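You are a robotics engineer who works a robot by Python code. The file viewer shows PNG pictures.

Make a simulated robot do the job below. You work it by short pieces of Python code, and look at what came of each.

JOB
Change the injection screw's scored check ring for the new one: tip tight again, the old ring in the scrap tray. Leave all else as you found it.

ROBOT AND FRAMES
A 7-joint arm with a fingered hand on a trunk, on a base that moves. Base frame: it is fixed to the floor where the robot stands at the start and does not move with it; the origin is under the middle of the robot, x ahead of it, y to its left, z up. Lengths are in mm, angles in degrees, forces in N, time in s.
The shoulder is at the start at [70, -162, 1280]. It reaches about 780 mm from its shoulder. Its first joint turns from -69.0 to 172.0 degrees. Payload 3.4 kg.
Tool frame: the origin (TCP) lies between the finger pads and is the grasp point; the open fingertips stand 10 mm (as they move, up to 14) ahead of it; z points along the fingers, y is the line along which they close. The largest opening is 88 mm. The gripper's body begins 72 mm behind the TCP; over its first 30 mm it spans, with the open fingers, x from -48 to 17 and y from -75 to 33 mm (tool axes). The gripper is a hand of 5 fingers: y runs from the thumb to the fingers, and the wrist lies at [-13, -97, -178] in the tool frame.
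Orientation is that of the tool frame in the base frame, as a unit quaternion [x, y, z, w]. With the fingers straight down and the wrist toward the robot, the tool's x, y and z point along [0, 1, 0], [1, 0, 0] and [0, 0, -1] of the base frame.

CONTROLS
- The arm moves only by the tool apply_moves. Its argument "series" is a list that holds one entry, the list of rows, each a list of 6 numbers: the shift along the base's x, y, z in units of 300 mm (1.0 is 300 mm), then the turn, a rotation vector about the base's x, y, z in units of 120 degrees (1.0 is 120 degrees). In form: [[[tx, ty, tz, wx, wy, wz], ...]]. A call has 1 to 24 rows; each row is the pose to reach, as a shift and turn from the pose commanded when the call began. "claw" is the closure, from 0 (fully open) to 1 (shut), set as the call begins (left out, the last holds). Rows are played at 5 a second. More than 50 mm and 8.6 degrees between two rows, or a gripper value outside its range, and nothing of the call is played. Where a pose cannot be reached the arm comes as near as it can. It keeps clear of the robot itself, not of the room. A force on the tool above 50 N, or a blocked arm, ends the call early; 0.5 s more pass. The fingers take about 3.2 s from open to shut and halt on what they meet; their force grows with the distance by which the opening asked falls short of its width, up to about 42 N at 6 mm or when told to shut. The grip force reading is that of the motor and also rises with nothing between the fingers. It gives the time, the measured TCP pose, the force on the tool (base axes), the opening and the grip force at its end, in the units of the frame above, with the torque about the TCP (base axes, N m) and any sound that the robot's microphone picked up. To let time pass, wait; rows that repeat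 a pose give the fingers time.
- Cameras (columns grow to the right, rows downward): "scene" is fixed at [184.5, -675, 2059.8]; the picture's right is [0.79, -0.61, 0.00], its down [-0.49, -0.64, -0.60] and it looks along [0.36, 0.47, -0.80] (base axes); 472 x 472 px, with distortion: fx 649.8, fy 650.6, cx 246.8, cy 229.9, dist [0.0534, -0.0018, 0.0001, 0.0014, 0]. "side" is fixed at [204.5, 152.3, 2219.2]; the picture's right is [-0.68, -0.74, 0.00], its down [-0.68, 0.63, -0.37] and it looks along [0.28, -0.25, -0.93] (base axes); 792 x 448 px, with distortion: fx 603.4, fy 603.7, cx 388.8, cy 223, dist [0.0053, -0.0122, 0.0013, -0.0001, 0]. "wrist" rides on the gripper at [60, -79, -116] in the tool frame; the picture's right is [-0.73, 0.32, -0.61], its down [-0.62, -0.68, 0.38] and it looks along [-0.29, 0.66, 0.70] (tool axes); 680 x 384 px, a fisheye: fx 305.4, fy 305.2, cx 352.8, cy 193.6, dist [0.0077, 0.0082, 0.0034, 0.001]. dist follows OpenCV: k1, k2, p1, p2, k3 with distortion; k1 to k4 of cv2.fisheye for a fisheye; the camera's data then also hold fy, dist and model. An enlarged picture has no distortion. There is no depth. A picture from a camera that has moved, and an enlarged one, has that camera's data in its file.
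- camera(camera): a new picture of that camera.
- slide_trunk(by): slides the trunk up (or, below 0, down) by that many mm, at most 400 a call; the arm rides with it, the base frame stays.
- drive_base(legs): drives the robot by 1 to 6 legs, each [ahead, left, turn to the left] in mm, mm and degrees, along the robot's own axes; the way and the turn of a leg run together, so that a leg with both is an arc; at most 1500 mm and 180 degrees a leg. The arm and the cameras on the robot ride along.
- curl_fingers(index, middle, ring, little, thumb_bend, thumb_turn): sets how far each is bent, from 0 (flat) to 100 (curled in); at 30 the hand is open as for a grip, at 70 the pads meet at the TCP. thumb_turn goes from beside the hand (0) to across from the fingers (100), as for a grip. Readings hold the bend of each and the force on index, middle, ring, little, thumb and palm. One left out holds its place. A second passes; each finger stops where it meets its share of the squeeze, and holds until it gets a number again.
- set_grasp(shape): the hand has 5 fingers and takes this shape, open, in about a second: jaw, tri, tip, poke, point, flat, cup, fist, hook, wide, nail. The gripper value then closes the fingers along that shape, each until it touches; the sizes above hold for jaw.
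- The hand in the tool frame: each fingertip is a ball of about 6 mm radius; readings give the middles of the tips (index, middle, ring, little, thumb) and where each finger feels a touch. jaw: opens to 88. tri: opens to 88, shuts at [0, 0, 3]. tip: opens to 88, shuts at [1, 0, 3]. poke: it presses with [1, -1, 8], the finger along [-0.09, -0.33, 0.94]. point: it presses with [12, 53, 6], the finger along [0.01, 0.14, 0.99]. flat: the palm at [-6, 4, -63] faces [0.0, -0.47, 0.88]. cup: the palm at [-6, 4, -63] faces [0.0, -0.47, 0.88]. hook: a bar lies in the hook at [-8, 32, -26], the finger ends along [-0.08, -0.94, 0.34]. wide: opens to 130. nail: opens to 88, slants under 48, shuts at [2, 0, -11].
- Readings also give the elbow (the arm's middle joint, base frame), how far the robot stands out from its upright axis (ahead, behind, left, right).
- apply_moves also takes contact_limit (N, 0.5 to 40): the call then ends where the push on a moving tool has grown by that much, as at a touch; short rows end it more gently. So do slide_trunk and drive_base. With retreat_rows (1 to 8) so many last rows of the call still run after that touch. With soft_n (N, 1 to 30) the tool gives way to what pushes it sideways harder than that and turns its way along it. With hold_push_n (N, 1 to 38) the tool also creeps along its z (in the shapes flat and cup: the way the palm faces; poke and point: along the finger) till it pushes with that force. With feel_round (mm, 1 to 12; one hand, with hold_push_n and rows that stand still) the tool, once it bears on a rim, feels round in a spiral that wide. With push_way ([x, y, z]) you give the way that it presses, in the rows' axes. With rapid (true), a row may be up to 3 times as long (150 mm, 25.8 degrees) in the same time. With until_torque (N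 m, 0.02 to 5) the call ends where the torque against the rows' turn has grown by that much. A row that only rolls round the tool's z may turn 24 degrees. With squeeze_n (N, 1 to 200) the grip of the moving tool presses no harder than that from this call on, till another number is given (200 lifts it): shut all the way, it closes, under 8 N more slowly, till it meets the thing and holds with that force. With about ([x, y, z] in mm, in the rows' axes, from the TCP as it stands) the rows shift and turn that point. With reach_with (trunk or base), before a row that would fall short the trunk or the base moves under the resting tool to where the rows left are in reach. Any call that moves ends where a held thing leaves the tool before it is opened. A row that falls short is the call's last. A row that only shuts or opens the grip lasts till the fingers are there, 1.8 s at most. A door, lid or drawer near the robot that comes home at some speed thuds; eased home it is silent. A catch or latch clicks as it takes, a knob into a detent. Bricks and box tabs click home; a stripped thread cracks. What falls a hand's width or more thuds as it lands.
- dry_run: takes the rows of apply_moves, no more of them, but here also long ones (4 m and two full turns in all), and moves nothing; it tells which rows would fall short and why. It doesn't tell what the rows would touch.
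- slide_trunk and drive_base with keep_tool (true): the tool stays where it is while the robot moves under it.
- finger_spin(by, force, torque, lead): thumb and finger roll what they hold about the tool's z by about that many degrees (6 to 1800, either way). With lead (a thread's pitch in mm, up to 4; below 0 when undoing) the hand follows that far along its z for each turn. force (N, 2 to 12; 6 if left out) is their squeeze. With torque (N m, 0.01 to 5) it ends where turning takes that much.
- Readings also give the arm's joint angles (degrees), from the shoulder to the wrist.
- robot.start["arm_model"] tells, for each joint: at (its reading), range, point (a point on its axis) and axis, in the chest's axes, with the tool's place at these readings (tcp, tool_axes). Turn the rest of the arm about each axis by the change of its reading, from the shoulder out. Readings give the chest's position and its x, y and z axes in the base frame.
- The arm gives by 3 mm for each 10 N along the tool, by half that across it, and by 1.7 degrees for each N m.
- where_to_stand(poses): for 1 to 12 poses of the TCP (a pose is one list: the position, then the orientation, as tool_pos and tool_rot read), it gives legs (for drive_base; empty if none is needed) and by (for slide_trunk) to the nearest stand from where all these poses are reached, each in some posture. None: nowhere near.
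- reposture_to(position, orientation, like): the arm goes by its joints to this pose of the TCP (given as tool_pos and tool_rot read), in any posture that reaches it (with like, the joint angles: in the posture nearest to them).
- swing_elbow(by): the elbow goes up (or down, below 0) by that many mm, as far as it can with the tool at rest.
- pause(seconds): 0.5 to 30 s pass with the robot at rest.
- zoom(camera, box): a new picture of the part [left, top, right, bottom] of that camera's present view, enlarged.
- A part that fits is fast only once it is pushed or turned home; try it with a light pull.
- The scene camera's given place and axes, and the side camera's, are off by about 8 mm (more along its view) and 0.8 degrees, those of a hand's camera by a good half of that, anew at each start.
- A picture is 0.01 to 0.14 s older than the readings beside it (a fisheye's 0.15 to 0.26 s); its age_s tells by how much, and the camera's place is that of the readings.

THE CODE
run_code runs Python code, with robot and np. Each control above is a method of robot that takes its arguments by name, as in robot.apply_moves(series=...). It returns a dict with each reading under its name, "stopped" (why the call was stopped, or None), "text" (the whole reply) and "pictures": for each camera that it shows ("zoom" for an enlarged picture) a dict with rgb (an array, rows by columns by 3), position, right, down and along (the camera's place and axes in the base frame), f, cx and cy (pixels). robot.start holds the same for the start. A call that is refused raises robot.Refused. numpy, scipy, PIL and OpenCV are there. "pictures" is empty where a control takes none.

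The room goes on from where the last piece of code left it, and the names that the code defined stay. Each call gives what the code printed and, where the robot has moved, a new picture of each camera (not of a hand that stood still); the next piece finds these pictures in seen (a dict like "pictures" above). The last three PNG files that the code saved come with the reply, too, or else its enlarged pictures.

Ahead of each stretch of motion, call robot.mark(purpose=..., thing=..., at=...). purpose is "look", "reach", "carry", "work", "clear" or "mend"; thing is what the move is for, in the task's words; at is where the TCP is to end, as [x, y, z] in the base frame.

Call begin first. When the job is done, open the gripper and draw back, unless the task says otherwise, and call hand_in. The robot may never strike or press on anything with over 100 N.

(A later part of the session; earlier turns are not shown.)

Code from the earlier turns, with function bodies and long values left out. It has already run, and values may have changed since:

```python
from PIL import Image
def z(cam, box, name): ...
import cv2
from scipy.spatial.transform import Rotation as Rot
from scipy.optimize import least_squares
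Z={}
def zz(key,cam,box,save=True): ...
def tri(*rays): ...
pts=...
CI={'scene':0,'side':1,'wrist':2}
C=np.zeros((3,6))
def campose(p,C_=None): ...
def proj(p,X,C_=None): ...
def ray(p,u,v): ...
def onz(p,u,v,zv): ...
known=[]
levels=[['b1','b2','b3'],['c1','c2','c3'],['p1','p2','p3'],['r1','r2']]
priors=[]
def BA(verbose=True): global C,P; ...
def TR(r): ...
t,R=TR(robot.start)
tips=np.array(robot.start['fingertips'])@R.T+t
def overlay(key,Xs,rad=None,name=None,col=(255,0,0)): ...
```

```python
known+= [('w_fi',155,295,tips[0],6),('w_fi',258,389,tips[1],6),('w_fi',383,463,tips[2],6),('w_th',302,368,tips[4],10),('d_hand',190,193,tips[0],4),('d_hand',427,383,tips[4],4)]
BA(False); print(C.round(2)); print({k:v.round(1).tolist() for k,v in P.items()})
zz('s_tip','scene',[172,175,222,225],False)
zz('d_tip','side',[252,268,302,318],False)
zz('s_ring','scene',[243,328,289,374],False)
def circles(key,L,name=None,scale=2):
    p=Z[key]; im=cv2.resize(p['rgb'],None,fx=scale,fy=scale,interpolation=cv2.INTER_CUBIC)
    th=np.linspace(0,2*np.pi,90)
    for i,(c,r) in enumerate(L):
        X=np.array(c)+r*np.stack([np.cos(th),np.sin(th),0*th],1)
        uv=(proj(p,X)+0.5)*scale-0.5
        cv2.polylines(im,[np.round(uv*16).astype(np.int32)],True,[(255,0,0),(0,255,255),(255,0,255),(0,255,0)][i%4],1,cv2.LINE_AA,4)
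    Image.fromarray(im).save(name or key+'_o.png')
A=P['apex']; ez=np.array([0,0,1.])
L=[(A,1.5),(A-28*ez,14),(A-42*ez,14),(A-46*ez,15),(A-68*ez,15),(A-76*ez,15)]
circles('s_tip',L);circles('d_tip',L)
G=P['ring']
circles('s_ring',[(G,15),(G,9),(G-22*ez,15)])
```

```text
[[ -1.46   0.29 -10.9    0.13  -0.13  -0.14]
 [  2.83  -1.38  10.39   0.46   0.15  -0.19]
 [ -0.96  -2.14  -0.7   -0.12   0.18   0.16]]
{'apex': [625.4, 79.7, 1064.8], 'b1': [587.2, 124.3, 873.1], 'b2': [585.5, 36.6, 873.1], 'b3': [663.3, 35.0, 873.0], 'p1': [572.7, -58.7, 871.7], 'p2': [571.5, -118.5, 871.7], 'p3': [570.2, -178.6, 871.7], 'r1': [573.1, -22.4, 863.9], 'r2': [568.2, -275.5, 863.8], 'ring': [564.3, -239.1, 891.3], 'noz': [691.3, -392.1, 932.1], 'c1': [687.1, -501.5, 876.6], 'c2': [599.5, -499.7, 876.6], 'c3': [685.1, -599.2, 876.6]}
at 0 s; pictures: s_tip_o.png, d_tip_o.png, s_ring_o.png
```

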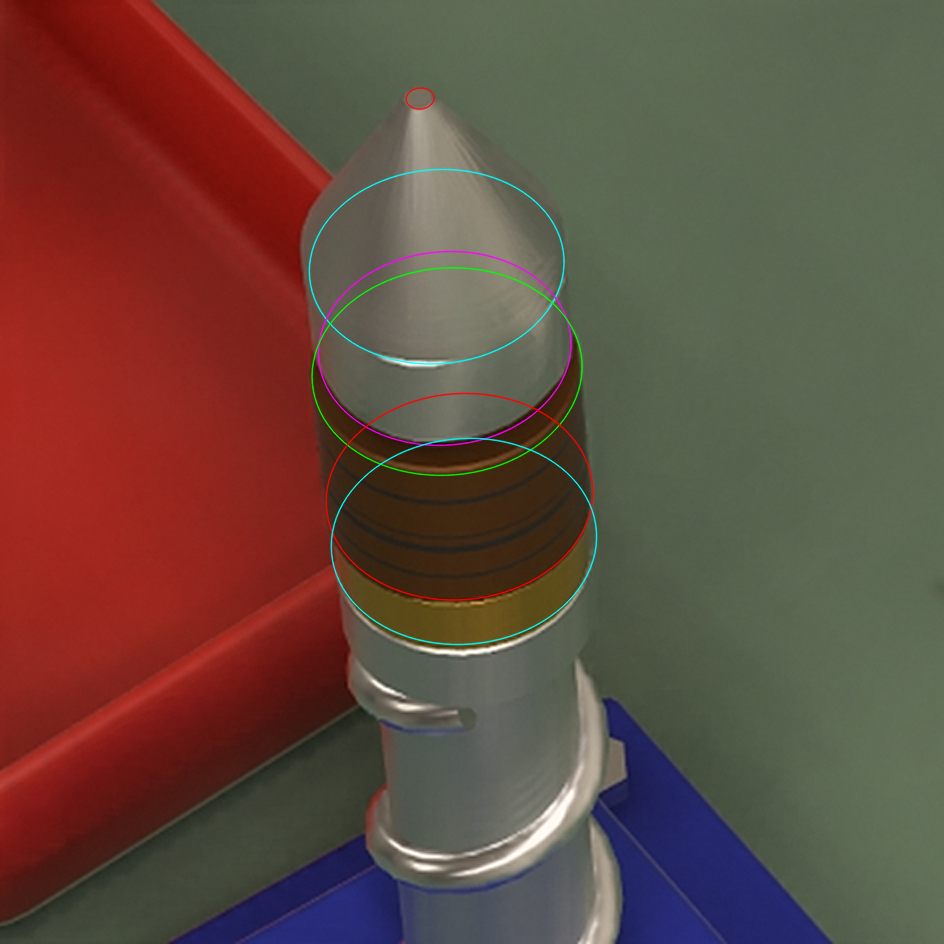

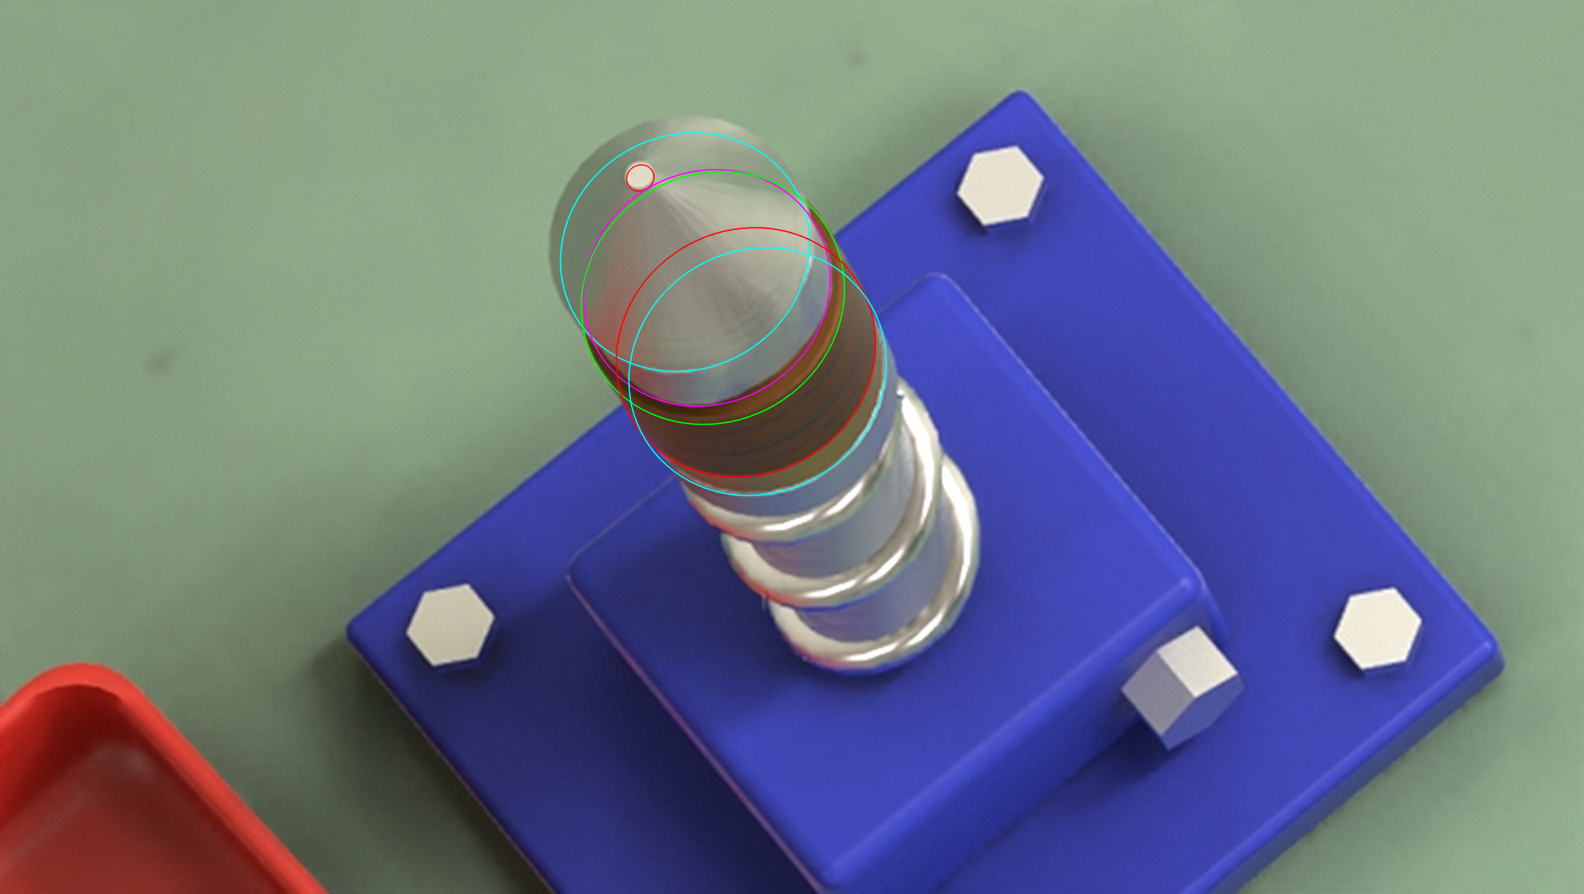

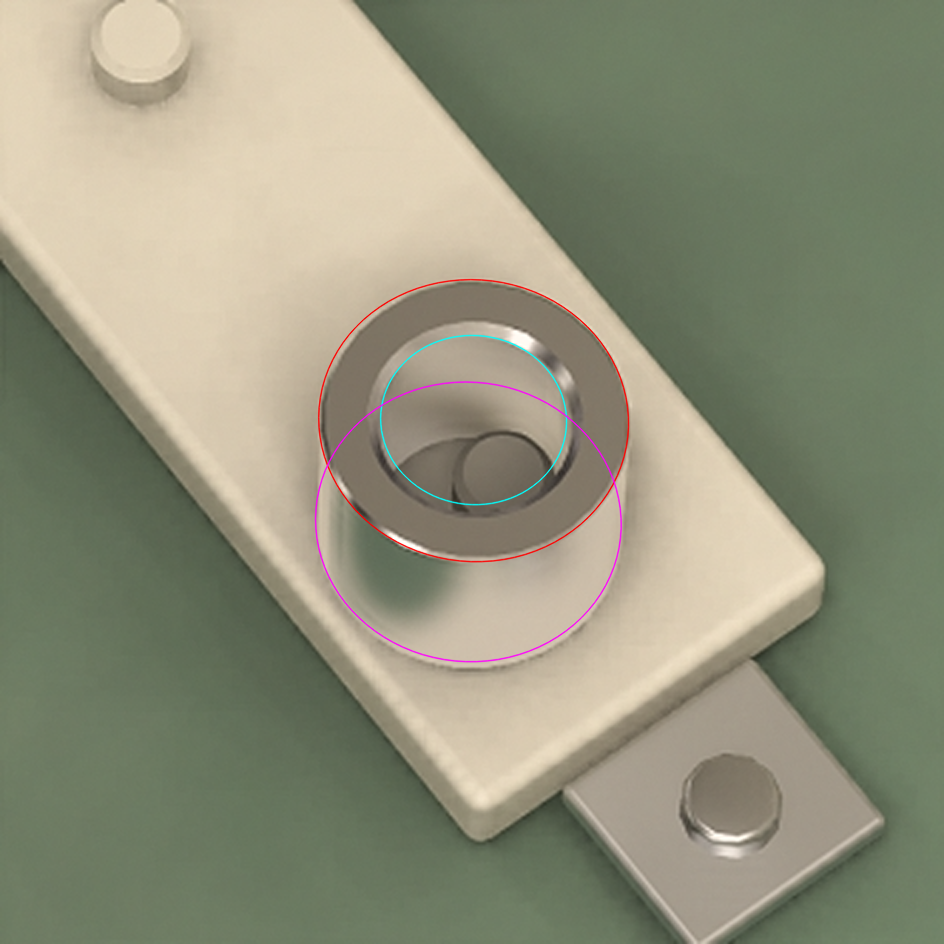

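```python
R0=np.array([[0,1,0],[1,0,0],[0,0,-1.]]).T
def Ryaw(a): return Rot.from_euler('z',a,degrees=True).as_matrix()@R0
last=robot.start
def row(p,Rm,p0,Rm0): return list((np.array(p)-p0)/300)+list(np.degrees(Rot.from_matrix(Rm@Rm0.T).as_rotvec())/120)
t,R=TR(last)
for yaw in [-30,-15,0,15,30,45,60,75,90,110]:
    r=robot.dry_run(series=[[row(A+[0,0,40],Ryaw(yaw),t,R),row(A+[0,0,-31],Ryaw(yaw),t,R)]])
    print(yaw,r['text'][:300])
for nm,p in [('peg',P['p1']+[0,0,5]),('ring',P['ring']+[0,0,-8]),('tray',np.array([620,215,900.]))]:
  for yaw in [0,30,45,60]:
    r=robot.dry_run(series=[[row(p+[0,0,60],Ryaw(yaw),t,R),row(p,Ryaw(yaw),t,R)]])
    print(nm,yaw,r['text'][:300])
zz('s_tray','scene',[130,158,210,238]); zz('d_tray','side',[180,295,280,385])
```

```text
-30 would fall short: row 1, 2 (row 1: joint 1, 2 at its end (1 is at the shoulder); short by 207.0 mm and 11.0 degrees; another posture of the arm reaches the last pose; with reach_with the robot looks for a place from which the rows are in reach)
fingertips at the last pose, as now bent (base frame): 
-15 would fall short: row 1, 2 (row 1: joint 1, 2 at its end (1 is at the shoulder); short by 192.0 mm and 5.0 degrees; another posture of the arm reaches the last pose; with reach_with the robot looks for a place from which the rows are in reach)
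fingertips at the last pose, as now bent (base frame): [
0 would fall short: row 1, 2 (row 1: joint 1, 2 at its end (1 is at the shoulder); short by 178.0 mm and 0.0 degrees; another posture of the arm reaches the last pose; with reach_with the robot looks for a place from which the rows are in reach)
fingertips at the last pose, as now bent (base frame): [
15 would fall short: row 1, 2 (row 1: joint 1, 2 at its end (1 is at the shoulder); short by 166.0 mm and 5.0 degrees; another posture of the arm reaches the last pose; with reach_with the robot looks for a place from which the rows are in reach)
fingertips at the last pose, as now bent (base frame): [
30 would fall short: row 1, 2 (row 1: joint 1, 2 at its end (1 is at the shoulder); short by 156.0 mm and 9.0 degrees; another posture of the arm reaches the last pose; with reach_with the robot looks for a place from which the rows are in reach)
fingertips at the last pose, as now bent (base frame): [
45 would fall short: row 1, 2 (row 1: joint 1, 2 at its end (1 is at the shoulder); short by 150.0 mm and 12.0 degrees; another posture of the arm reaches the last pose; with reach_with the robot looks for a place from which the rows are in reach)
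fingertips at the last pose, as now bent (base frame): 
60 would fall short: row 1, 2 (row 1: joint 1, 2 at its end (1 is at the shoulder); short by 149.0 mm and 16.0 degrees; another posture of the arm reaches the last pose; with reach_with the robot looks for a place from which the rows are in reach)
fingertips at the last pose, as now bent (base frame): 
75 would fall short: row 1, 2 (row 1: joint 1, 2 at its end (1 is at the shoulder); short by 152.0 mm and 20.0 degrees; another posture of the arm reaches the last pose; with reach_with the robot looks for a place from which the rows are in reach)
fingertips at the last pose, as now bent (base frame): 
90 would fall short: row 1, 2 (row 1: joint 1, 2 at its end (1 is at the shoulder); short by 159.0 mm and 26.0 degrees; no clear posture reaches the last pose from here; it does with the base 100.0 mm ahead and 0.0 to the left; it does with the tool turned by [21.0, -21.0, 0.0] degrees about the base a
110 would fall short: row 1, 2 (row 1: joint 1, 2 at its end (1 is at the shoulder); short by 172.0 mm and 34.0 degrees; no clear posture reaches the last pose from here; it does with the base 100.0 mm ahead and 0.0 to the left; with reach_with the robot looks for a place from which the rows are in reac
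peg 0 would fall short: row 1, 2 (row 1: joint 1, 2 at its end (1 is at the shoulder); short by 124.0 mm and 0.0 degrees; another posture of the arm reaches the last pose; with reach_with the robot looks for a place from which the rows are in reach)
fingertips at the last pose, as now bent (base frame): [
peg 30 would fall short: row 1, 2 (row 1: joint 1, 2 at its end (1 is at the shoulder); short by 108.0 mm and 7.0 degrees; another posture of the arm reaches the last pose; with reach_with the robot looks for a place from which the rows are in reach)
fingertips at the last pose, as now bent (base frame): [
peg 45 would fall short: row 1, 2 (row 1: joint 1, 2 at its end (1 is at the shoulder); short by 106.0 mm and 10.0 degrees; another posture of the arm reaches the last pose; with reach_with the robot looks for a place from which the rows are in reach)
fingertips at the last pose, as now bent (base frame): 
peg 60 would fall short: row 1, 2 (row 1: joint 1, 2 at its end (1 is at the shoulder); short by 108.0 mm and 13.0 degrees; another posture of the arm reaches the last pose; with reach_with the robot looks for a place from which the rows are in reach)
fingertips at the last pose, as now bent (base frame): 
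ring 0 would fall short: row 1, 2 (row 1: joint 1, 2 at its end (1 is at the shoulder); short by 29.0 mm and 0.0 degrees; another posture of the arm reaches the last pose; with reach_with the robot looks for a place from which the rows are in reach)
fingertips at the last pose, as now bent (base frame): [[
ring 30 would fall short: row 1, 2 (row 1: joint 1, 2 at its end (1 is at the shoulder); short by 31.0 mm and 2.0 degrees; another posture of the arm reaches the last pose; with reach_with the robot looks for a place from which the rows are in reach)
fingertips at the last pose, as now bent (base frame): [[
ring 45 would fall short: row 1, 2 (row 1: joint 1, 5 at its end (1 is at the shoulder); short by 59.0 mm and 7.0 degrees; another posture of the arm reaches the last pose; with reach_with the robot looks for a place from which the rows are in reach)
fingertips at the last pose, as now bent (base frame): [[
ring 60 would fall short: row 1, 2 (row 1: joint 1, 5 at its end (1 is at the shoulder); short by 74.0 mm and 13.0 degrees; another posture of the arm reaches the last pose; with reach_with the robot looks for a place from which the rows are in reach)
fingertips at the last pose, as now bent (base frame): [
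tray 0 would fall short: row 1, 2 (row 1: joint 1, 2 at its end (1 is at the shoulder); short by 340.0 mm and 0.0 degrees; no clear posture reaches the last pose from here; it does with the base 71.0 mm ahead and 71.0 to the left; with reach_with the robot looks for a place from which the rows are in reach
tray 30 would fall short: row 1, 2 (row 1: joint 1, 2 at its end (1 is at the shoulder); short by 320.0 mm and 13.0 degrees; the last pose is in reach with the trunk moved by -200.0 mm; with reach_with the robot looks for a place from which the rows are in reach)
fingertips at the last pose, as now bent (ba
tray 45 would fall short: row 1, 2 (row 1: joint 1, 2 at its end (1 is at the shoulder); short by 312.0 mm and 19.0 degrees; no clear posture reaches the last pose from here; it does with the base 100.0 mm ahead and 0.0 to the left; with reach_with the robot looks for a place from which the rows are in reac
tray 60 would fall short: row 1, 2 (row 1: joint 1, 2 at its end (1 is at the shoulder); short by 307.0 mm and 26.0 degrees; no clear posture reaches the last pose from here; it does with the base 71.0 mm ahead and 71.0 to the left; with reach_with the robot looks for a place from which the rows are in reac
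at 0 s; pictures: scene, wrist, side, s_tray.png, d_tray.png
```

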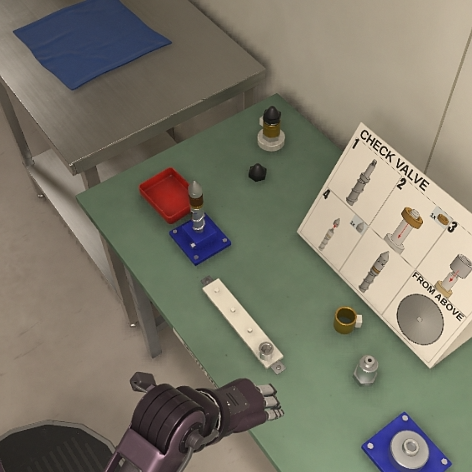

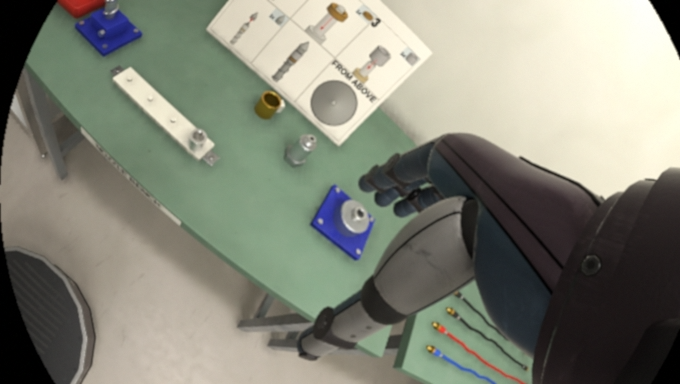

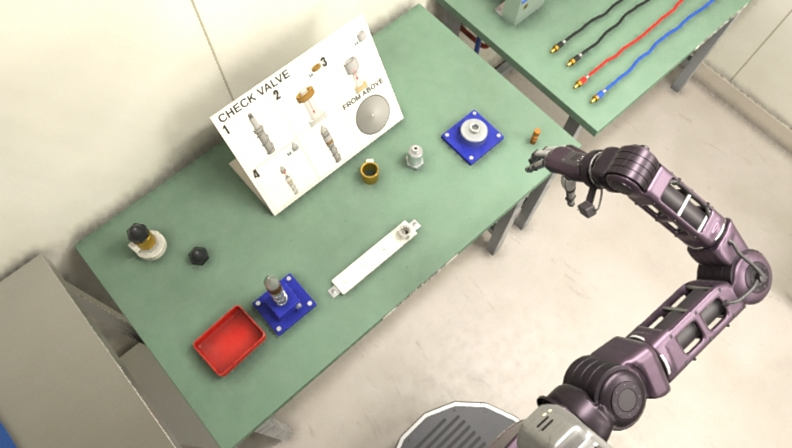

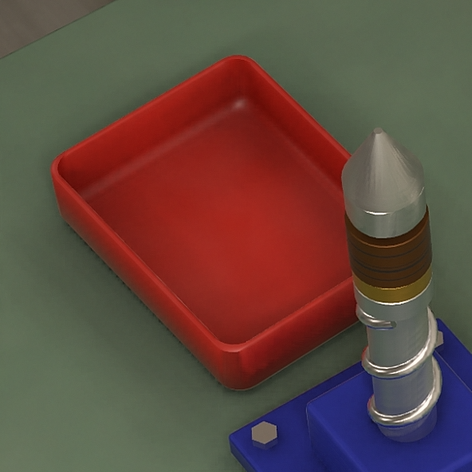

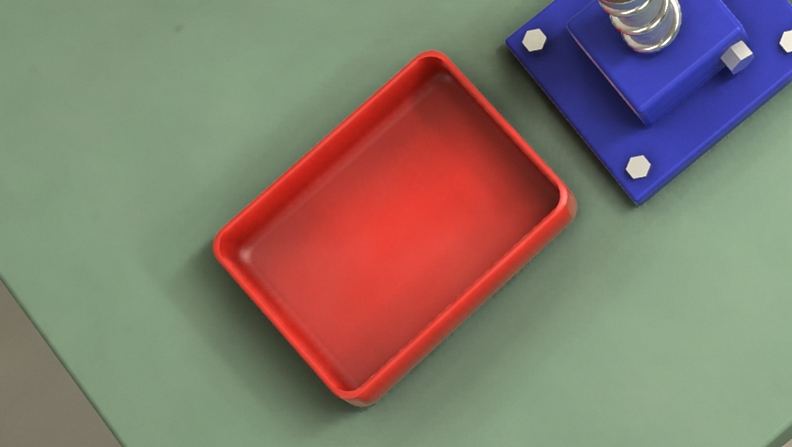

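```python
tc=[]
for a,b in [((240,56),(215,245)),((53,165),(350,397)),((230,350),(567,198))]:
    x,e=tri(ray(Z['s_tray'],*a),ray(Z['d_tray'],*b)); tc.append(x); print(x.round(1),e)
print('tray centre',(tc[0]+tc[2])/2)
print('edge',onz(Z['d_rack'],500,440,859),onz(Z['d_rack'],790,190,859))
AM=robot.start['arm_model']
q_at=np.array(AM['at']); rng=np.array(AM['range']); PT=np.array(AM['point']); AX=np.array(AM['axis']); AX/=np.linalg.norm(AX,axis=1)[:,None]
TCP0=np.array(AM['tcp']); TA0=np.array(AM['tool_axes']).T
def rodr(a,th):
    K=np.array([[0,-a[2],a[1]],[a[2],0,-a[0]],[-a[1],a[0],0]]); return np.eye(3)+np.sin(th)*K+(1-np.cos(th))*K@K
def fk(q):
    Rm=np.eye(3);tt=np.zeros(3);pp=[];aa=[]
    for i in range(7):
        pp.append(Rm@PT[i]+tt);aa.append(Rm@AX[i])
        Ri=rodr(AX[i],np.radians(q[i]-q_at[i])); tt=tt+Rm@(PT[i]-Ri@PT[i]); Rm=Rm@Ri
    return Rm@TCP0+tt,Rm@TA0,np.array(pp),np.array(aa)
def ik(p,Rm,q0,it=60,w=0.0):
    q=np.array(q0,float)
    for k in range(it):
        x,Rx,pp,aa=fk(q)
        e=np.concatenate([(p-x)/300,Rot.from_matrix(Rm@Rx.T).as_rotvec()])
        J=np.concatenate([np.cross(aa,x-pp)/300,aa],1).T
        Ji=J.T@np.linalg.inv(J@J.T+1e-4*np.eye(6))
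        dq=np.degrees(Ji@e)
        if w and k<it-8:
            g=np.exp(-(q-rng[:,0])/12)-np.exp(-(rng[:,1]-q)/12)
            dq+=(np.eye(7)-Ji@J)@g*w
        dq*=min(1,15/np.abs(dq).max())
        q=np.clip(q+dq,rng[:,0],rng[:,1])
    x,Rx,pp,aa=fk(q)
    return q,np.linalg.norm(p-x)+np.degrees(Rot.from_matrix(Rm@Rx.T).magnitude()),pp[3]
ch=np.array(robot.start['chest position'])
tray=(tc[0]+tc[2])/2
keys=[('hi',A+[0,0,30]),('tip',A+[0,0,-31]),('old',A+[0,0,-52]),('peg',P['p1']+[0,0,5]),('ring',P['ring']+[0,0,-8]),('tray',np.array([tray[0],tray[1],880]))]
for sh in [(0,0,0),(60,150,0),(60,200,0),(60,250,0),(0,250,0),(60,200,80),(60,200,150)]:
  for yaw in [0,20,40]:
    out=[]
    for nm,p in keys:
        q,e,el=ik(p-ch-np.array(sh),Ryaw(yaw),[60,40,-30,70,70,-40,0],80,20)
        out.append(f"{nm}:e{e:.0f} m{np.minimum(q-rng[:,0],rng[:,1]-q).min():.0f}/j{np.minimum(q-rng[:,0],rng[:,1]-q).argmin()+1}")
    print(sh,yaw,' '.join(out))
```

```text
[682.3 283.6 885.8] [0.4, 0.4]
[588.9 278.7 887.4] [0.5, 0.5]
[593.8 156.4 887.1] [0.3, 0.3]
tray centre [638.05511925 219.99284064 886.44316176]
edge [ 451.87639377 -114.23098853  859.        ] [ 447.84010741 -321.07596012  859.        ]
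(0, 0, 0) 0 hi:e0 m22/j6 tip:e0 m23/j6 old:e0 m23/j2 peg:e0 m22/j6 ring:e0 m32/j6 tray:e196 m0/j2
(0, 0, 0) 20 hi:e0 m29/j6 tip:e0 m29/j2 old:e0 m29/j2 peg:e0 m33/j6 ring:e0 m40/j6 tray:e141 m5/j2
(0, 0, 0) 40 hi:e0 m32/j2 tip:e0 m31/j2 old:e0 m31/j2 peg:e0 m40/j6 ring:e0 m39/j6 tray:e142 m0/j2
(60, 150, 0) 0 hi:e0 m23/j6 tip:e0 m23/j6 old:e0 m23/j6 peg:e0 m27/j6 ring:e0 m44/j6 tray:e0 m20/j6
(60, 150, 0) 20 hi:e0 m30/j6 tip:e0 m31/j6 old:e0 m31/j6 peg:e0 m38/j6 ring:e0 m44/j6 tray:e0 m30/j6
(60, 150, 0) 40 hi:e0 m34/j6 tip:e0 m35/j6 old:e0 m36/j6 peg:e0 m42/j6 ring:e0 m33/j6 tray:e0 m33/j2
(60, 200, 0) 0 hi:e0 m23/j6 tip:e0 m24/j6 old:e0 m25/j6 peg:e0 m32/j6 ring:e0 m46/j6 tray:e0 m21/j6
(60, 200, 0) 20 hi:e0 m30/j6 tip:e0 m31/j6 old:e0 m31/j6 peg:e0 m41/j6 ring:e0 m40/j6 tray:e0 m31/j6
(60, 200, 0) 40 hi:e0 m33/j6 tip:e0 m35/j6 old:e0 m36/j6 peg:e0 m41/j6 ring:e0 m25/j6 tray:e0 m39/j6
(60, 250, 0) 0 hi:e0 m24/j6 tip:e0 m26/j6 old:e0 m26/j6 peg:e0 m37/j6 ring:e0 m45/j6 tray:e0 m22/j6
(60, 250, 0) 20 hi:e0 m30/j6 tip:e0 m32/j6 old:e0 m32/j6 peg:e0 m44/j6 ring:e0 m32/j6 tray:e0 m32/j6
(60, 250, 0) 40 hi:e0 m32/j6 tip:e0 m34/j6 old:e0 m35/j6 peg:e0 m39/j6 ring:e25 m12/j6 tray:e0 m40/j6
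(0, 250, 0) 0 hi:e0 m28/j6 tip:e0 m29/j6 old:e0 m29/j6 peg:e0 m39/j6 ring:e0 m25/j4 tray:e0 m29/j6
(0, 250, 0) 20 hi:e0 m32/j6 tip:e0 m34/j6 old:e0 m34/j6 peg:e0 m42/j6 ring:e37 m4/j4 tray:e0 m36/j2
(0, 250, 0) 40 hi:e0 m31/j6 tip:e0 m34/j6 old:e0 m34/j6 peg:e0 m35/j6 ring:e74 m8/j6 tray:e0 m35/j2
(60, 200, 80) 0 hi:e0 m25/j6 tip:e0 m25/j6 old:e0 m25/j6 peg:e0 m40/j6 ring:e0 m50/j4 tray:e0 m27/j2
(60, 200, 80) 20 hi:e0 m31/j6 tip:e0 m32/j6 old:e0 m33/j6 peg:e0 m49/j6 ring:e0 m33/j4 tray:e0 m31/j2
(60, 200, 80) 40 hi:e0 m36/j6 tip:e0 m37/j6 old:e0 m38/j6 peg:e0 m45/j6 ring:e29 m0/j4 tray:e0 m31/j2
(60, 200, 150) 0 hi:e0 m25/j6 tip:e0 m24/j6 old:e0 m25/j6 peg:e0 m52/j6 ring:e19 m2/j4 tray:e12 m0/j4
(60, 200, 150) 20 hi:e0 m32/j6 tip:e0 m35/j6 old:e0 m36/j6 peg:e0 m50/j4 ring:e60 m21/j4 tray:e15 m7/j4
(60, 200, 150) 40 hi:e0 m38/j6 tip:e0 m40/j6 old:e0 m41/j6 peg:e0 m35/j4 ring:e88 m0/j4 tray:e28 m18/j4
at 0 s; pictures: none, as the robot has not moved
```

```python
sh=np.array([60,170,0]); YAW=25
for nm,p in [('pre',A+[0,0,55])]+keys:
    q,e,el=ik(p-ch-sh,Ryaw(YAW),[60,40,-30,70,70,-40,0],120,20); print(nm,q.round(0),round(e,1),(el+ch+sh).round(0))
qpre,e,el=ik(A+[0,0,55]-ch-sh,Ryaw(YAW),[60,40,-30,70,70,-40,0],120,20)
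for s in np.linspace(0,1,11):
    x,Rx,pp,aa=fk(q_at+(qpre-q_at)*s); print((x+ch+sh).round(0),Rx[:,2].round(2),(pp[3]+ch+sh).round(0))
print('card top',tri(ray(Z['d_card'],183,230),ray(zz('s_card','scene',[290,115,472,375],False),232,14)))
S0=robot.start['pictures']
for c in ['scene','side']:
    p=dict(S0[c]);p['cam']=c;Z[c+'0']=p
    circles(c+'0',[([0,0,0],261),([60,170,0],261),([60,170,300],261)],scale=1)
print(onz(Z['scene0'],72,165,870))
print(robot.where_to_stand(poses=[list(p)+list(Rot.from_matrix(Ryaw(YAW)).as_quat()) for n,p in keys])['text'])
```

```text
pre [ 105.   40. -108.   99.   76.  -50.   42.] 0.0 [ 375. -171. 1339.]
hi [ 101.   41. -107.   99.   72.  -49.   43.] 0.0 [ 378. -171. 1321.]
tip [  90.   40. -104.   97.   62.  -47.   45.] 0.0 [ 382. -171. 1274.]
old [  86.   40. -102.   96.   59.  -46.   45.] 0.0 [ 382. -169. 1257.]
peg [ 41.  54. -64.  91.  54. -38.  14.] 0.0 [ 270. -228. 1137.]
ring [ 36.  62. -51.  65. 100. -40. -43.] 0.0 [ 240. -254. 1156.]
tray [ 63.  12. -90.  67.  40. -46.  48.] 0.0 [ 402.  -30. 1139.]
[ 424. -236. 1204.] [-0. -0. -1.] [  98. -300. 1264.]
[ 431. -237. 1172.] [ 0.02  0.14 -0.99] [  96. -297. 1233.]
[ 449. -219. 1139.] [ 0.03  0.28 -0.96] [ 107. -291. 1200.]
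[ 477. -182. 1111.] [ 0.03  0.41 -0.91] [ 132. -282. 1170.]
[ 509. -128. 1094.] [ 0.    0.51 -0.86] [ 169. -270. 1148.]
[ 540.  -63. 1089.] [-0.04  0.56 -0.83] [ 215. -255. 1141.]
[ 563.    3. 1092.] [-0.1   0.56 -0.82] [ 265. -239. 1150.]
[ 577.   61. 1098.] [-0.14  0.49 -0.86] [ 311. -221. 1177.]
[ 588.   98. 1102.] [-0.14  0.37 -0.92] [ 348. -203. 1220.]
[ 602.  106. 1106.] [-0.09  0.2  -0.98] [ 370. -186. 1275.]
[ 625.   80. 1120.] [-0. -0. -1.] [ 375. -171. 1339.]
card top (array([ 965.23469736,  -43.20930676, 1119.1599321 ]), [0.1, 0.1])
[499.51155156 453.08567167 870.        ]
legs: [[150.0, 150.0, 0.0]]
by: 0.0
at 0 s; pictures: scene, wrist, side, scene0_o.png, side0_o.png
```

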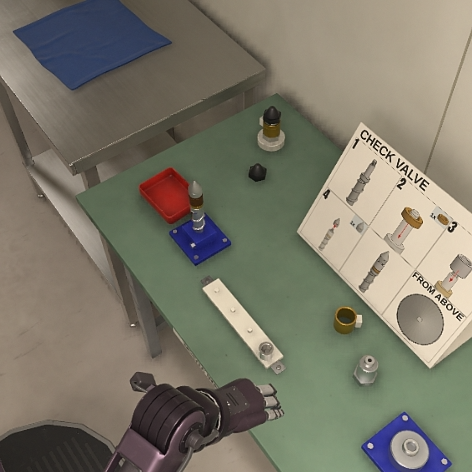

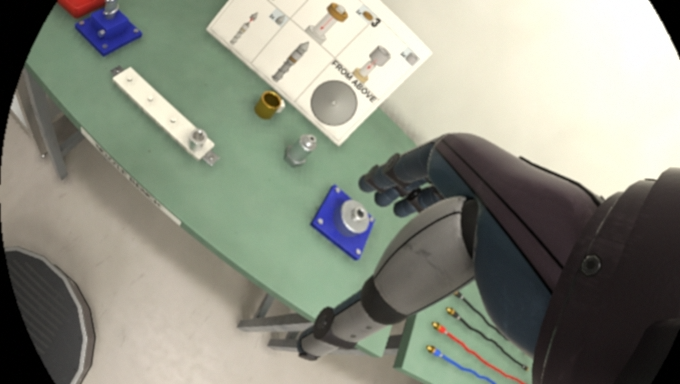

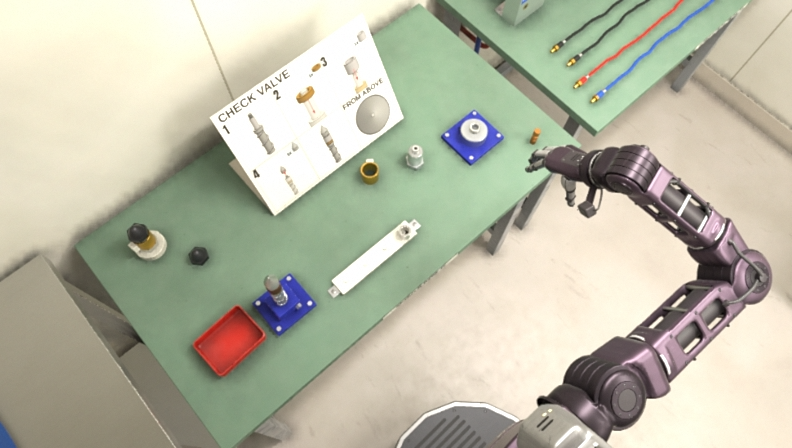

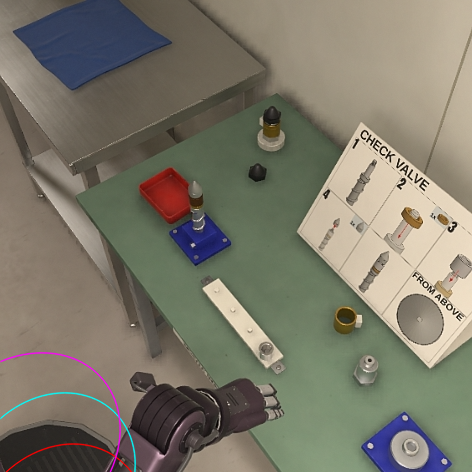

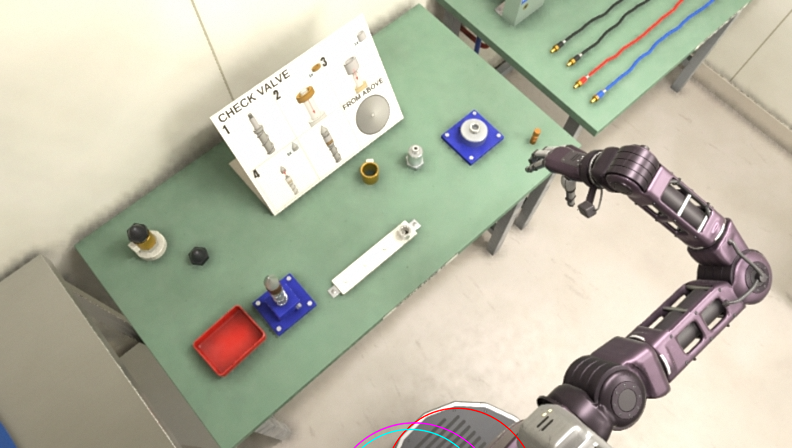

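```python
def show(r,full=False):
    global last
    last=r
    if full: print(r['text']); return
    print({k:r.get(k) for k in ['stopped','time_s','tool_pos','wrist_force','wrist_torque','grip_width','grip_force','finger forces','fingertips','joint angles']})
    t,R=TR(r); print('rot err',np.degrees(Rot.from_matrix(R@Ryaw(YAW).T).as_rotvec()).round(2))
    std=('time_s','tool_','wrist_','grip_','shape','bend','finger forces','fingertips:','joint angles','elbow','trunk travel','robot x','stands out','chest')
    for l in r['text'].split('\n'):
        if not l.startswith(std): print('  >',l)
robot.mark(purpose='reach',thing='screw tip',at=[float(v) for v in (A+[0,0,-32]).round(0)])
r=robot.drive_base(legs=[[60,170,0]]); show(r,True)
```

```text
time_s: 2.2
tool_pos: [423.8, -238.6, 1202.2]
tool_rot: [0.706, 0.708, 0.001, -0.001]
wrist_force: [0.8, -0.2, 0.1]
wrist_torque: [0.02, -0.01, 0.03]
grip_width: 87.9
grip_force: 0.0
shape: jaw
bend: [30.0, 30.0, 30.0, 30.0, 30.0, 97.0]
finger forces: [0.0, 0.1, 0.0, 0.0, 0.1, 0.0]
fingertips: [[4.9, 48.4, 2.0], [-9.0, 50.1, 3.0], [-23.5, 50.4, 0.1], [-35.4, 47.2, -16.1], [0.7, -49.6, 1.0]]
joint angles: [-61.3, 78.2, 88.6, 119.3, 86.8, -80.9, 17.6]
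elbow: [98.6, -301.5, 1262.6]
trunk travel left (down, up): [-767.0, 173.0]
robot x, y, heading: [56.3, 167.7, 0.2]
stands out: [428.0, 261.0, 261.0, 531.0]
chest position: [59.6, 166.6, 1279.0]
chest axes: [[1.0, 0.0016, 0.0003], [-0.0016, 1.0, 0.0028], [-0.0003, -0.0028, 1.0]]
at 2 s; pictures: scene, wrist, side
```

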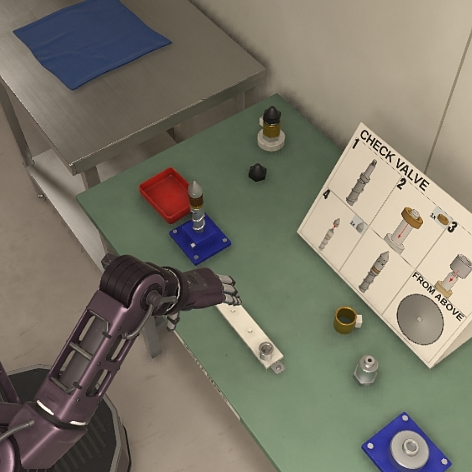

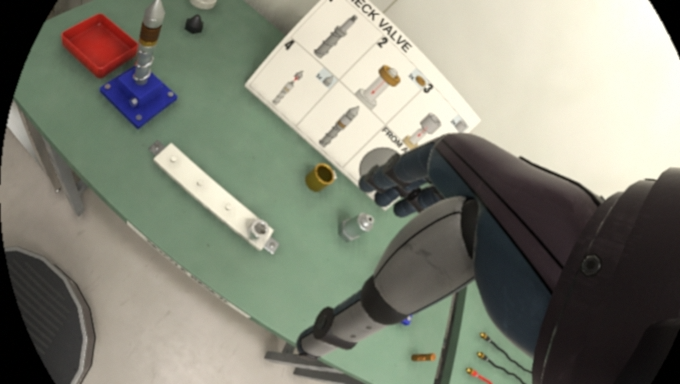

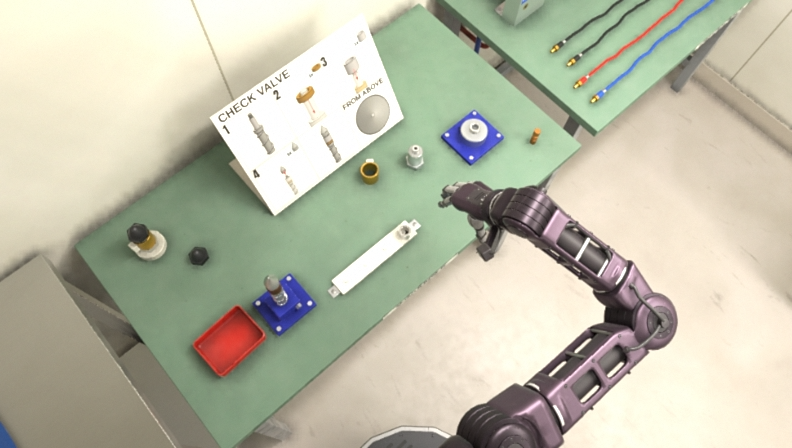

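```python
zz('w2_a','wrist',[90,50,185,135]); zz('w2_b','wrist',[145,130,285,270]); zz('w2_c','wrist',[330,5,370,45])
for k in ['w2_a','w2_b']:
    print({n:proj(Z[k],P[n]).round(1).tolist() for n in P})
```

```text
{'apex': [415.8, -100.9], 'b1': [201.0, 327.9], 'b2': [432.8, 501.7], 'b3': [594.2, 417.5], 'p1': [634.4, 685.9], 'p2': [763.1, 781.4], 'p3': [883.0, 870.5], 'r1': [548.8, 634.8], 'r2': [1052.0, 1005.7], 'ring': [1006.8, 948.8], 'noz': [1398.5, 911.8], 'c1': [1466.8, 1057.2], 'c2': [1425.9, 1190.5], 'c3': [1575.0, 1147.7]}
{'apex': [-51.5, -681.3], 'b1': [-283.2, -218.9], 'b2': [-33.2, -31.5], 'b3': [140.9, -122.2], 'p1': [184.3, 167.2], 'p2': [323.0, 270.2], 'p3': [452.3, 366.3], 'r1': [91.9, 112.1], 'r2': [634.5, 512.1], 'ring': [585.8, 450.7], 'noz': [1008.2, 410.9], 'c1': [1081.9, 567.7], 'c2': [1037.8, 711.4], 'c3': [1198.6, 665.3]}
at 2 s; pictures: w2_a.png, w2_b.png, w2_c.png
```

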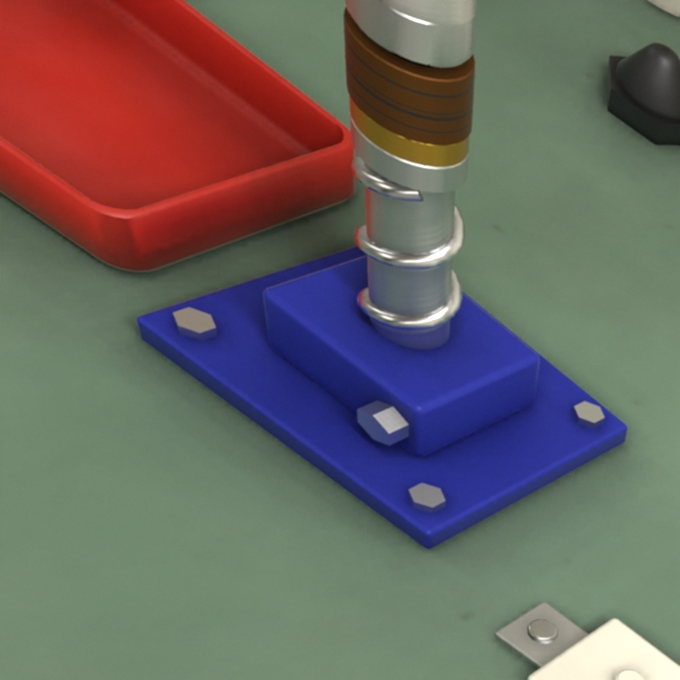

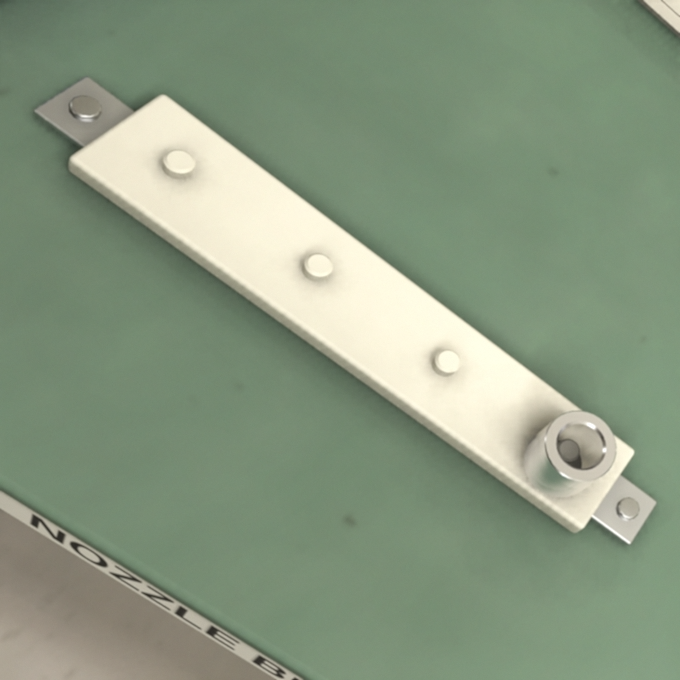

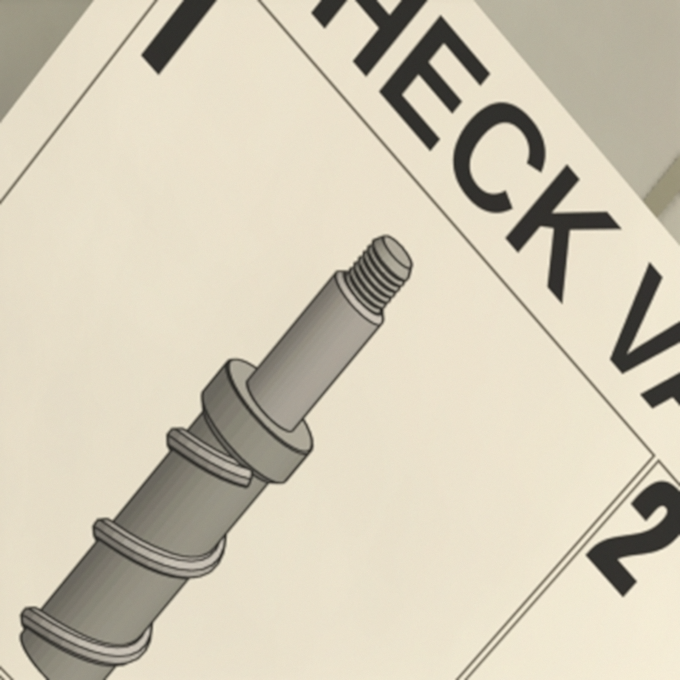

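```python
for n,u,v in [('b1',194.5,320),('b2',427,494),('b3',589.5,410.5)]: pts[n].append(('w2_a',u,v))
for n,u,v in [('p1',179,161.5),('p2',319,265),('p3',447.5,361),('r1',85.5,106),('r2',629,507.5),('ring',581,446)]: pts[n].append(('w2_b',u,v))
BA(); A=P['apex']
ch=np.array(last['chest position'])
pre=A+[0,0,70]
qpre,e,el=ik(pre-ch,Ryaw(YAW),[90,40,-95,99,68,-55,40],60,0); print(qpre.round(0),e)
for s in np.linspace(0,1,11):
    x,Rx,pp,aa=fk(q_at+(qpre-q_at)*s); print((x+ch).round(0),end=' ')
```

```text
cost 16.53731869022332 n 143
[[ 7.100e-01  9.600e-01 -2.246e+01  2.800e-01 -1.800e-01 -2.100e-01]
 [ 1.490e+00 -6.000e-02 -5.460e+00  4.700e-01  0.000e+00 -2.000e-01]
 [-7.000e-01 -1.780e+00 -3.800e-01 -2.000e-02  1.000e-01  1.200e-01]]
[[3.3  3.72 2.26 0.16 0.14 0.1 ]
 [2.98 2.76 1.94 0.13 0.13 0.08]
 [0.53 0.55 1.16 0.14 0.13 0.07]]
apex [ 630.    87.  1060.7] [1.3 0.8 1.8] [('s_screw', [0.1, -0.1]), ('d_screw', [-0.1, 0.3])]
b1 [591.2 132.5 866.5] [1.3 0.8 1.8] [('s_screw', [-0.2, -0.4]), ('d_screw', [-0.0, 0.2]), ('w_d', [0.1, -0.3]), ('w2_a', [0.1, 0.6])]
b2 [589.7  43.3 866.5] [1.3 0.8 1.8] [('s_screw', [-0.0, -0.6]), ('d_screw', [-0.0, 0.3]), ('w_d', [0.1, -0.5]), ('w2_a', [0.1, 0.9])]
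b3 [668.7  41.8 866.5] [1.4 0.8 1.8] [('s_screw', [0.1, -0.3]), ('d_screw', [0.1, 0.5]), ('w_d', [0.6, -1.0]), ('w2_a', [-0.0, 0.9])]
p1 [576.7 -53.7 864.9] [1.2 0.8 1.6] [('s_rack', [0.2, 0.0]), ('d_rack', [0.2, -0.5]), ('w_b', [-0.3, 0.3]), ('w2_b', [-0.2, -0.3])]
p2 [ 575.6 -114.6  864.9] [1.2 0.8 1.6] [('s_rack', [0.4, 0.3]), ('d_rack', [0.1, -1.4]), ('w_b', [-0.5, 0.4]), ('w2_b', [-0.8, -0.4])]
p3 [ 574.3 -175.4  864.9] [1.2 0.9 1.6] [('s_rack', [-0.1, 0.5]), ('d_rack', [-0.2, -1.0]), ('w_b', [-0.7, -0.1]), ('w2_b', [-0.0, -0.1])]
r1 [577.2 -16.5 856.6] [1.2 0.9 1.6] [('s_rack', [-0.1, 0.2]), ('d_rack', [-0.1, 0.5]), ('w_b', [0.0, 0.1]), ('w2_b', [0.3, -0.2])]
r2 [ 572.4 -273.6  856.6] [1.2 1.  1.6] [('s_rack', [-0.2, 0.4]), ('d_rack', [-0.1, 0.1]), ('w_b', [-0.5, -0.4]), ('w2_b', [0.7, -0.2])]
ring [ 568.3 -236.9  884.7] [1.2 0.9 1.6] [('s_rack', [-0.5, 0.6]), ('d_rack', [-0.1, 0.2]), ('w_b', [0.5, -0.3]), ('w2_b', [0.0, -0.3])]
noz [ 697.3 -392.   926.3] [1.5 1.  1.9] [('s_noz', [-0.3, -0.3]), ('d_card', [-0.3, -0.3]), ('w_c', [0.1, 0.3])]
c1 [ 693.2 -502.9  870.1] [1.4 1.2 2. ] [('s_noz', [0.0, -0.4]), ('d_card', [-0.1, -0.1]), ('w_c', [-0.0, 0.3])]
c2 [ 604.3 -501.3  870.1] [1.3 1.2 2. ] [('s_noz', [0.5, -0.3]), ('d_card', [0.6, 0.4]), ('w_c', [-0.1, 0.0])]
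c3 [ 691.2 -601.9  870.1] [1.5 1.4 2. ] [('s_noz', [0.2, -0.0]), ('d_card', [0.3, 0.9]), ('w_c', [0.2, -0.2])]
[ 96.  40. -93.  98.  73. -60.  38.] 2.2363640541813137e-13
[ 425. -236. 1203.] [ 430. -242. 1174.] [ 444. -231. 1141.] [ 469. -202. 1113.] [ 500. -156. 1093.] [ 533.  -98. 1085.] [ 561.  -36. 1088.] [ 581.   23. 1096.] [ 596.   68. 1106.] [ 610.   92. 1116.] [ 630.   87. 1131.]
at 2 s; pictures: none, as the robot has not moved
```

```python
def fl(v): return [round(float(a),4) for a in v]
robot.mark(purpose='reach',thing='screw tip',at=fl((A+[0,0,-31]).round(0)))
r=robot.set_grasp(shape='tip'); show(r)
pre=A+[0,0,78]
r=robot.reposture_to(position=fl(pre),orientation=fl(Rot.from_matrix(Ryaw(YAW)).as_quat()),like=[100,40,-97,98,75,-58,39]); show(r,True)
```

```text
{'stopped': None, 'time_s': 3.1, 'tool_pos': [424.2, -237.1, 1201.9], 'wrist_force': [-0.6, -0.3, 0.4], 'wrist_torque': [0.0, -0.01, 0.0], 'grip_width': 83.2, 'grip_force': 0.0, 'finger forces': [0.1, 0.1, 0.0, 0.0, 0.0, 0.1], 'fingertips': [[-0.9, 48.8, 1.3], [-8.6, -3.0, -36.2], [-20.4, -7.9, -43.2], [-30.3, -7.6, -48.6], [0.7, -49.6, 1.0]], 'joint angles': [-61.3, 78.2, 88.7, 119.3, 86.8, -80.9, 17.7]}
rot err [  0.1   -0.06 -24.84]
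time_s: 8.5
tool_pos: [629.9, 85.8, 1137.9]
tool_rot: [0.537, 0.844, 0.001, -0.001]
wrist_force: [0.4, -0.2, -0.8]
wrist_torque: [-0.02, 0.0, -0.01]
grip_width: 83.2
grip_force: 0.2
shape: tip
bend: [31.0, 93.0, 95.0, 96.0, 30.0, 97.0]
finger forces: [0.1, 0.0, 0.0, 0.0, 0.0, 0.1]
fingertips: [[-0.9, 48.8, 1.3], [-7.7, -2.4, -40.7], [-21.1, -5.4, -46.7], [-30.8, -7.6, -51.1], [0.7, -49.6, 1.0]]
joint angles: [98.4, 40.3, -94.5, 97.8, 74.5, -59.6, 38.4]
elbow: [380.6, -167.8, 1313.8]
trunk travel left (down, up): [-767.0, 173.0]
robot x, y, heading: [56.3, 167.8, 0.2]
stands out: [624.0, 261.0, 261.0, 407.0]
chest position: [61.6, 169.3, 1278.5]
chest axes: [[1.0, 0.0016, -0.001], [-0.0016, 1.0, 0.0016], [0.001, -0.0016, 1.0]]
at 8 s; pictures: scene, wrist, side
```

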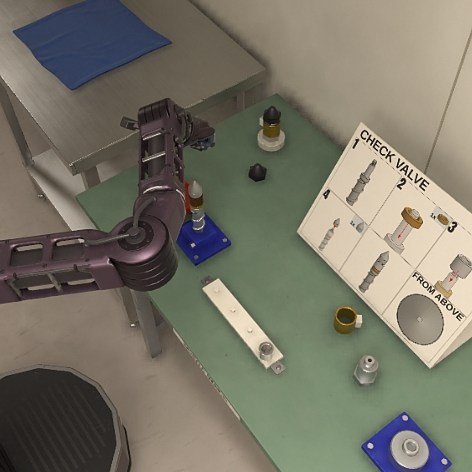

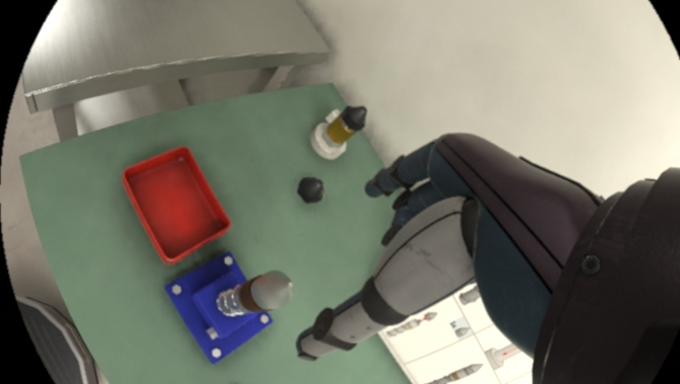

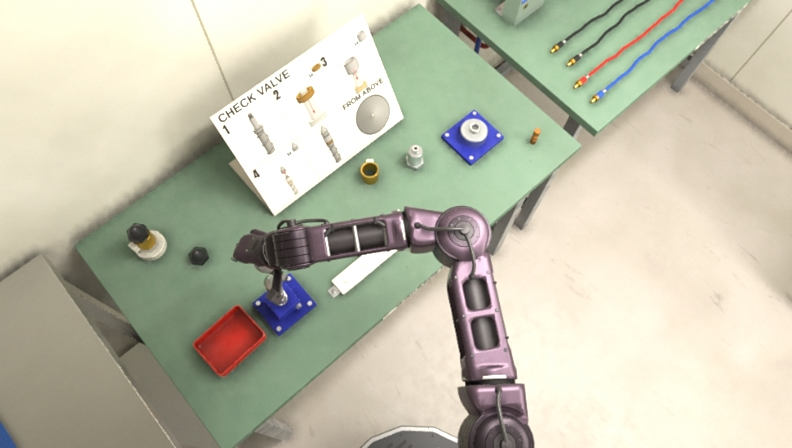

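```python
zz('w3_a','wrist',[160,235,300,375]); zz('w3_f','wrist',[345,140,465,260],False); zz('s3_h','scene',[160,100,230,170],False)
print({n:proj(Z['w3_a'],P[n]).round(1).tolist() for n in ['apex','b1','b2','b3']})
t,R=TR(last); tips=np.array(last['fingertips'])@R.T+t
overlay('w3_f',tips,6); overlay('s3_h',tips,6)
```

```text
{'apex': [622.4, 166.6], 'b1': [163.5, 225.3], 'b2': [309.8, 480.6], 'b3': [528.9, 310.1]}
at 8 s; pictures: w3_a.png, w3_f_o.png, s3_h_o.png
```

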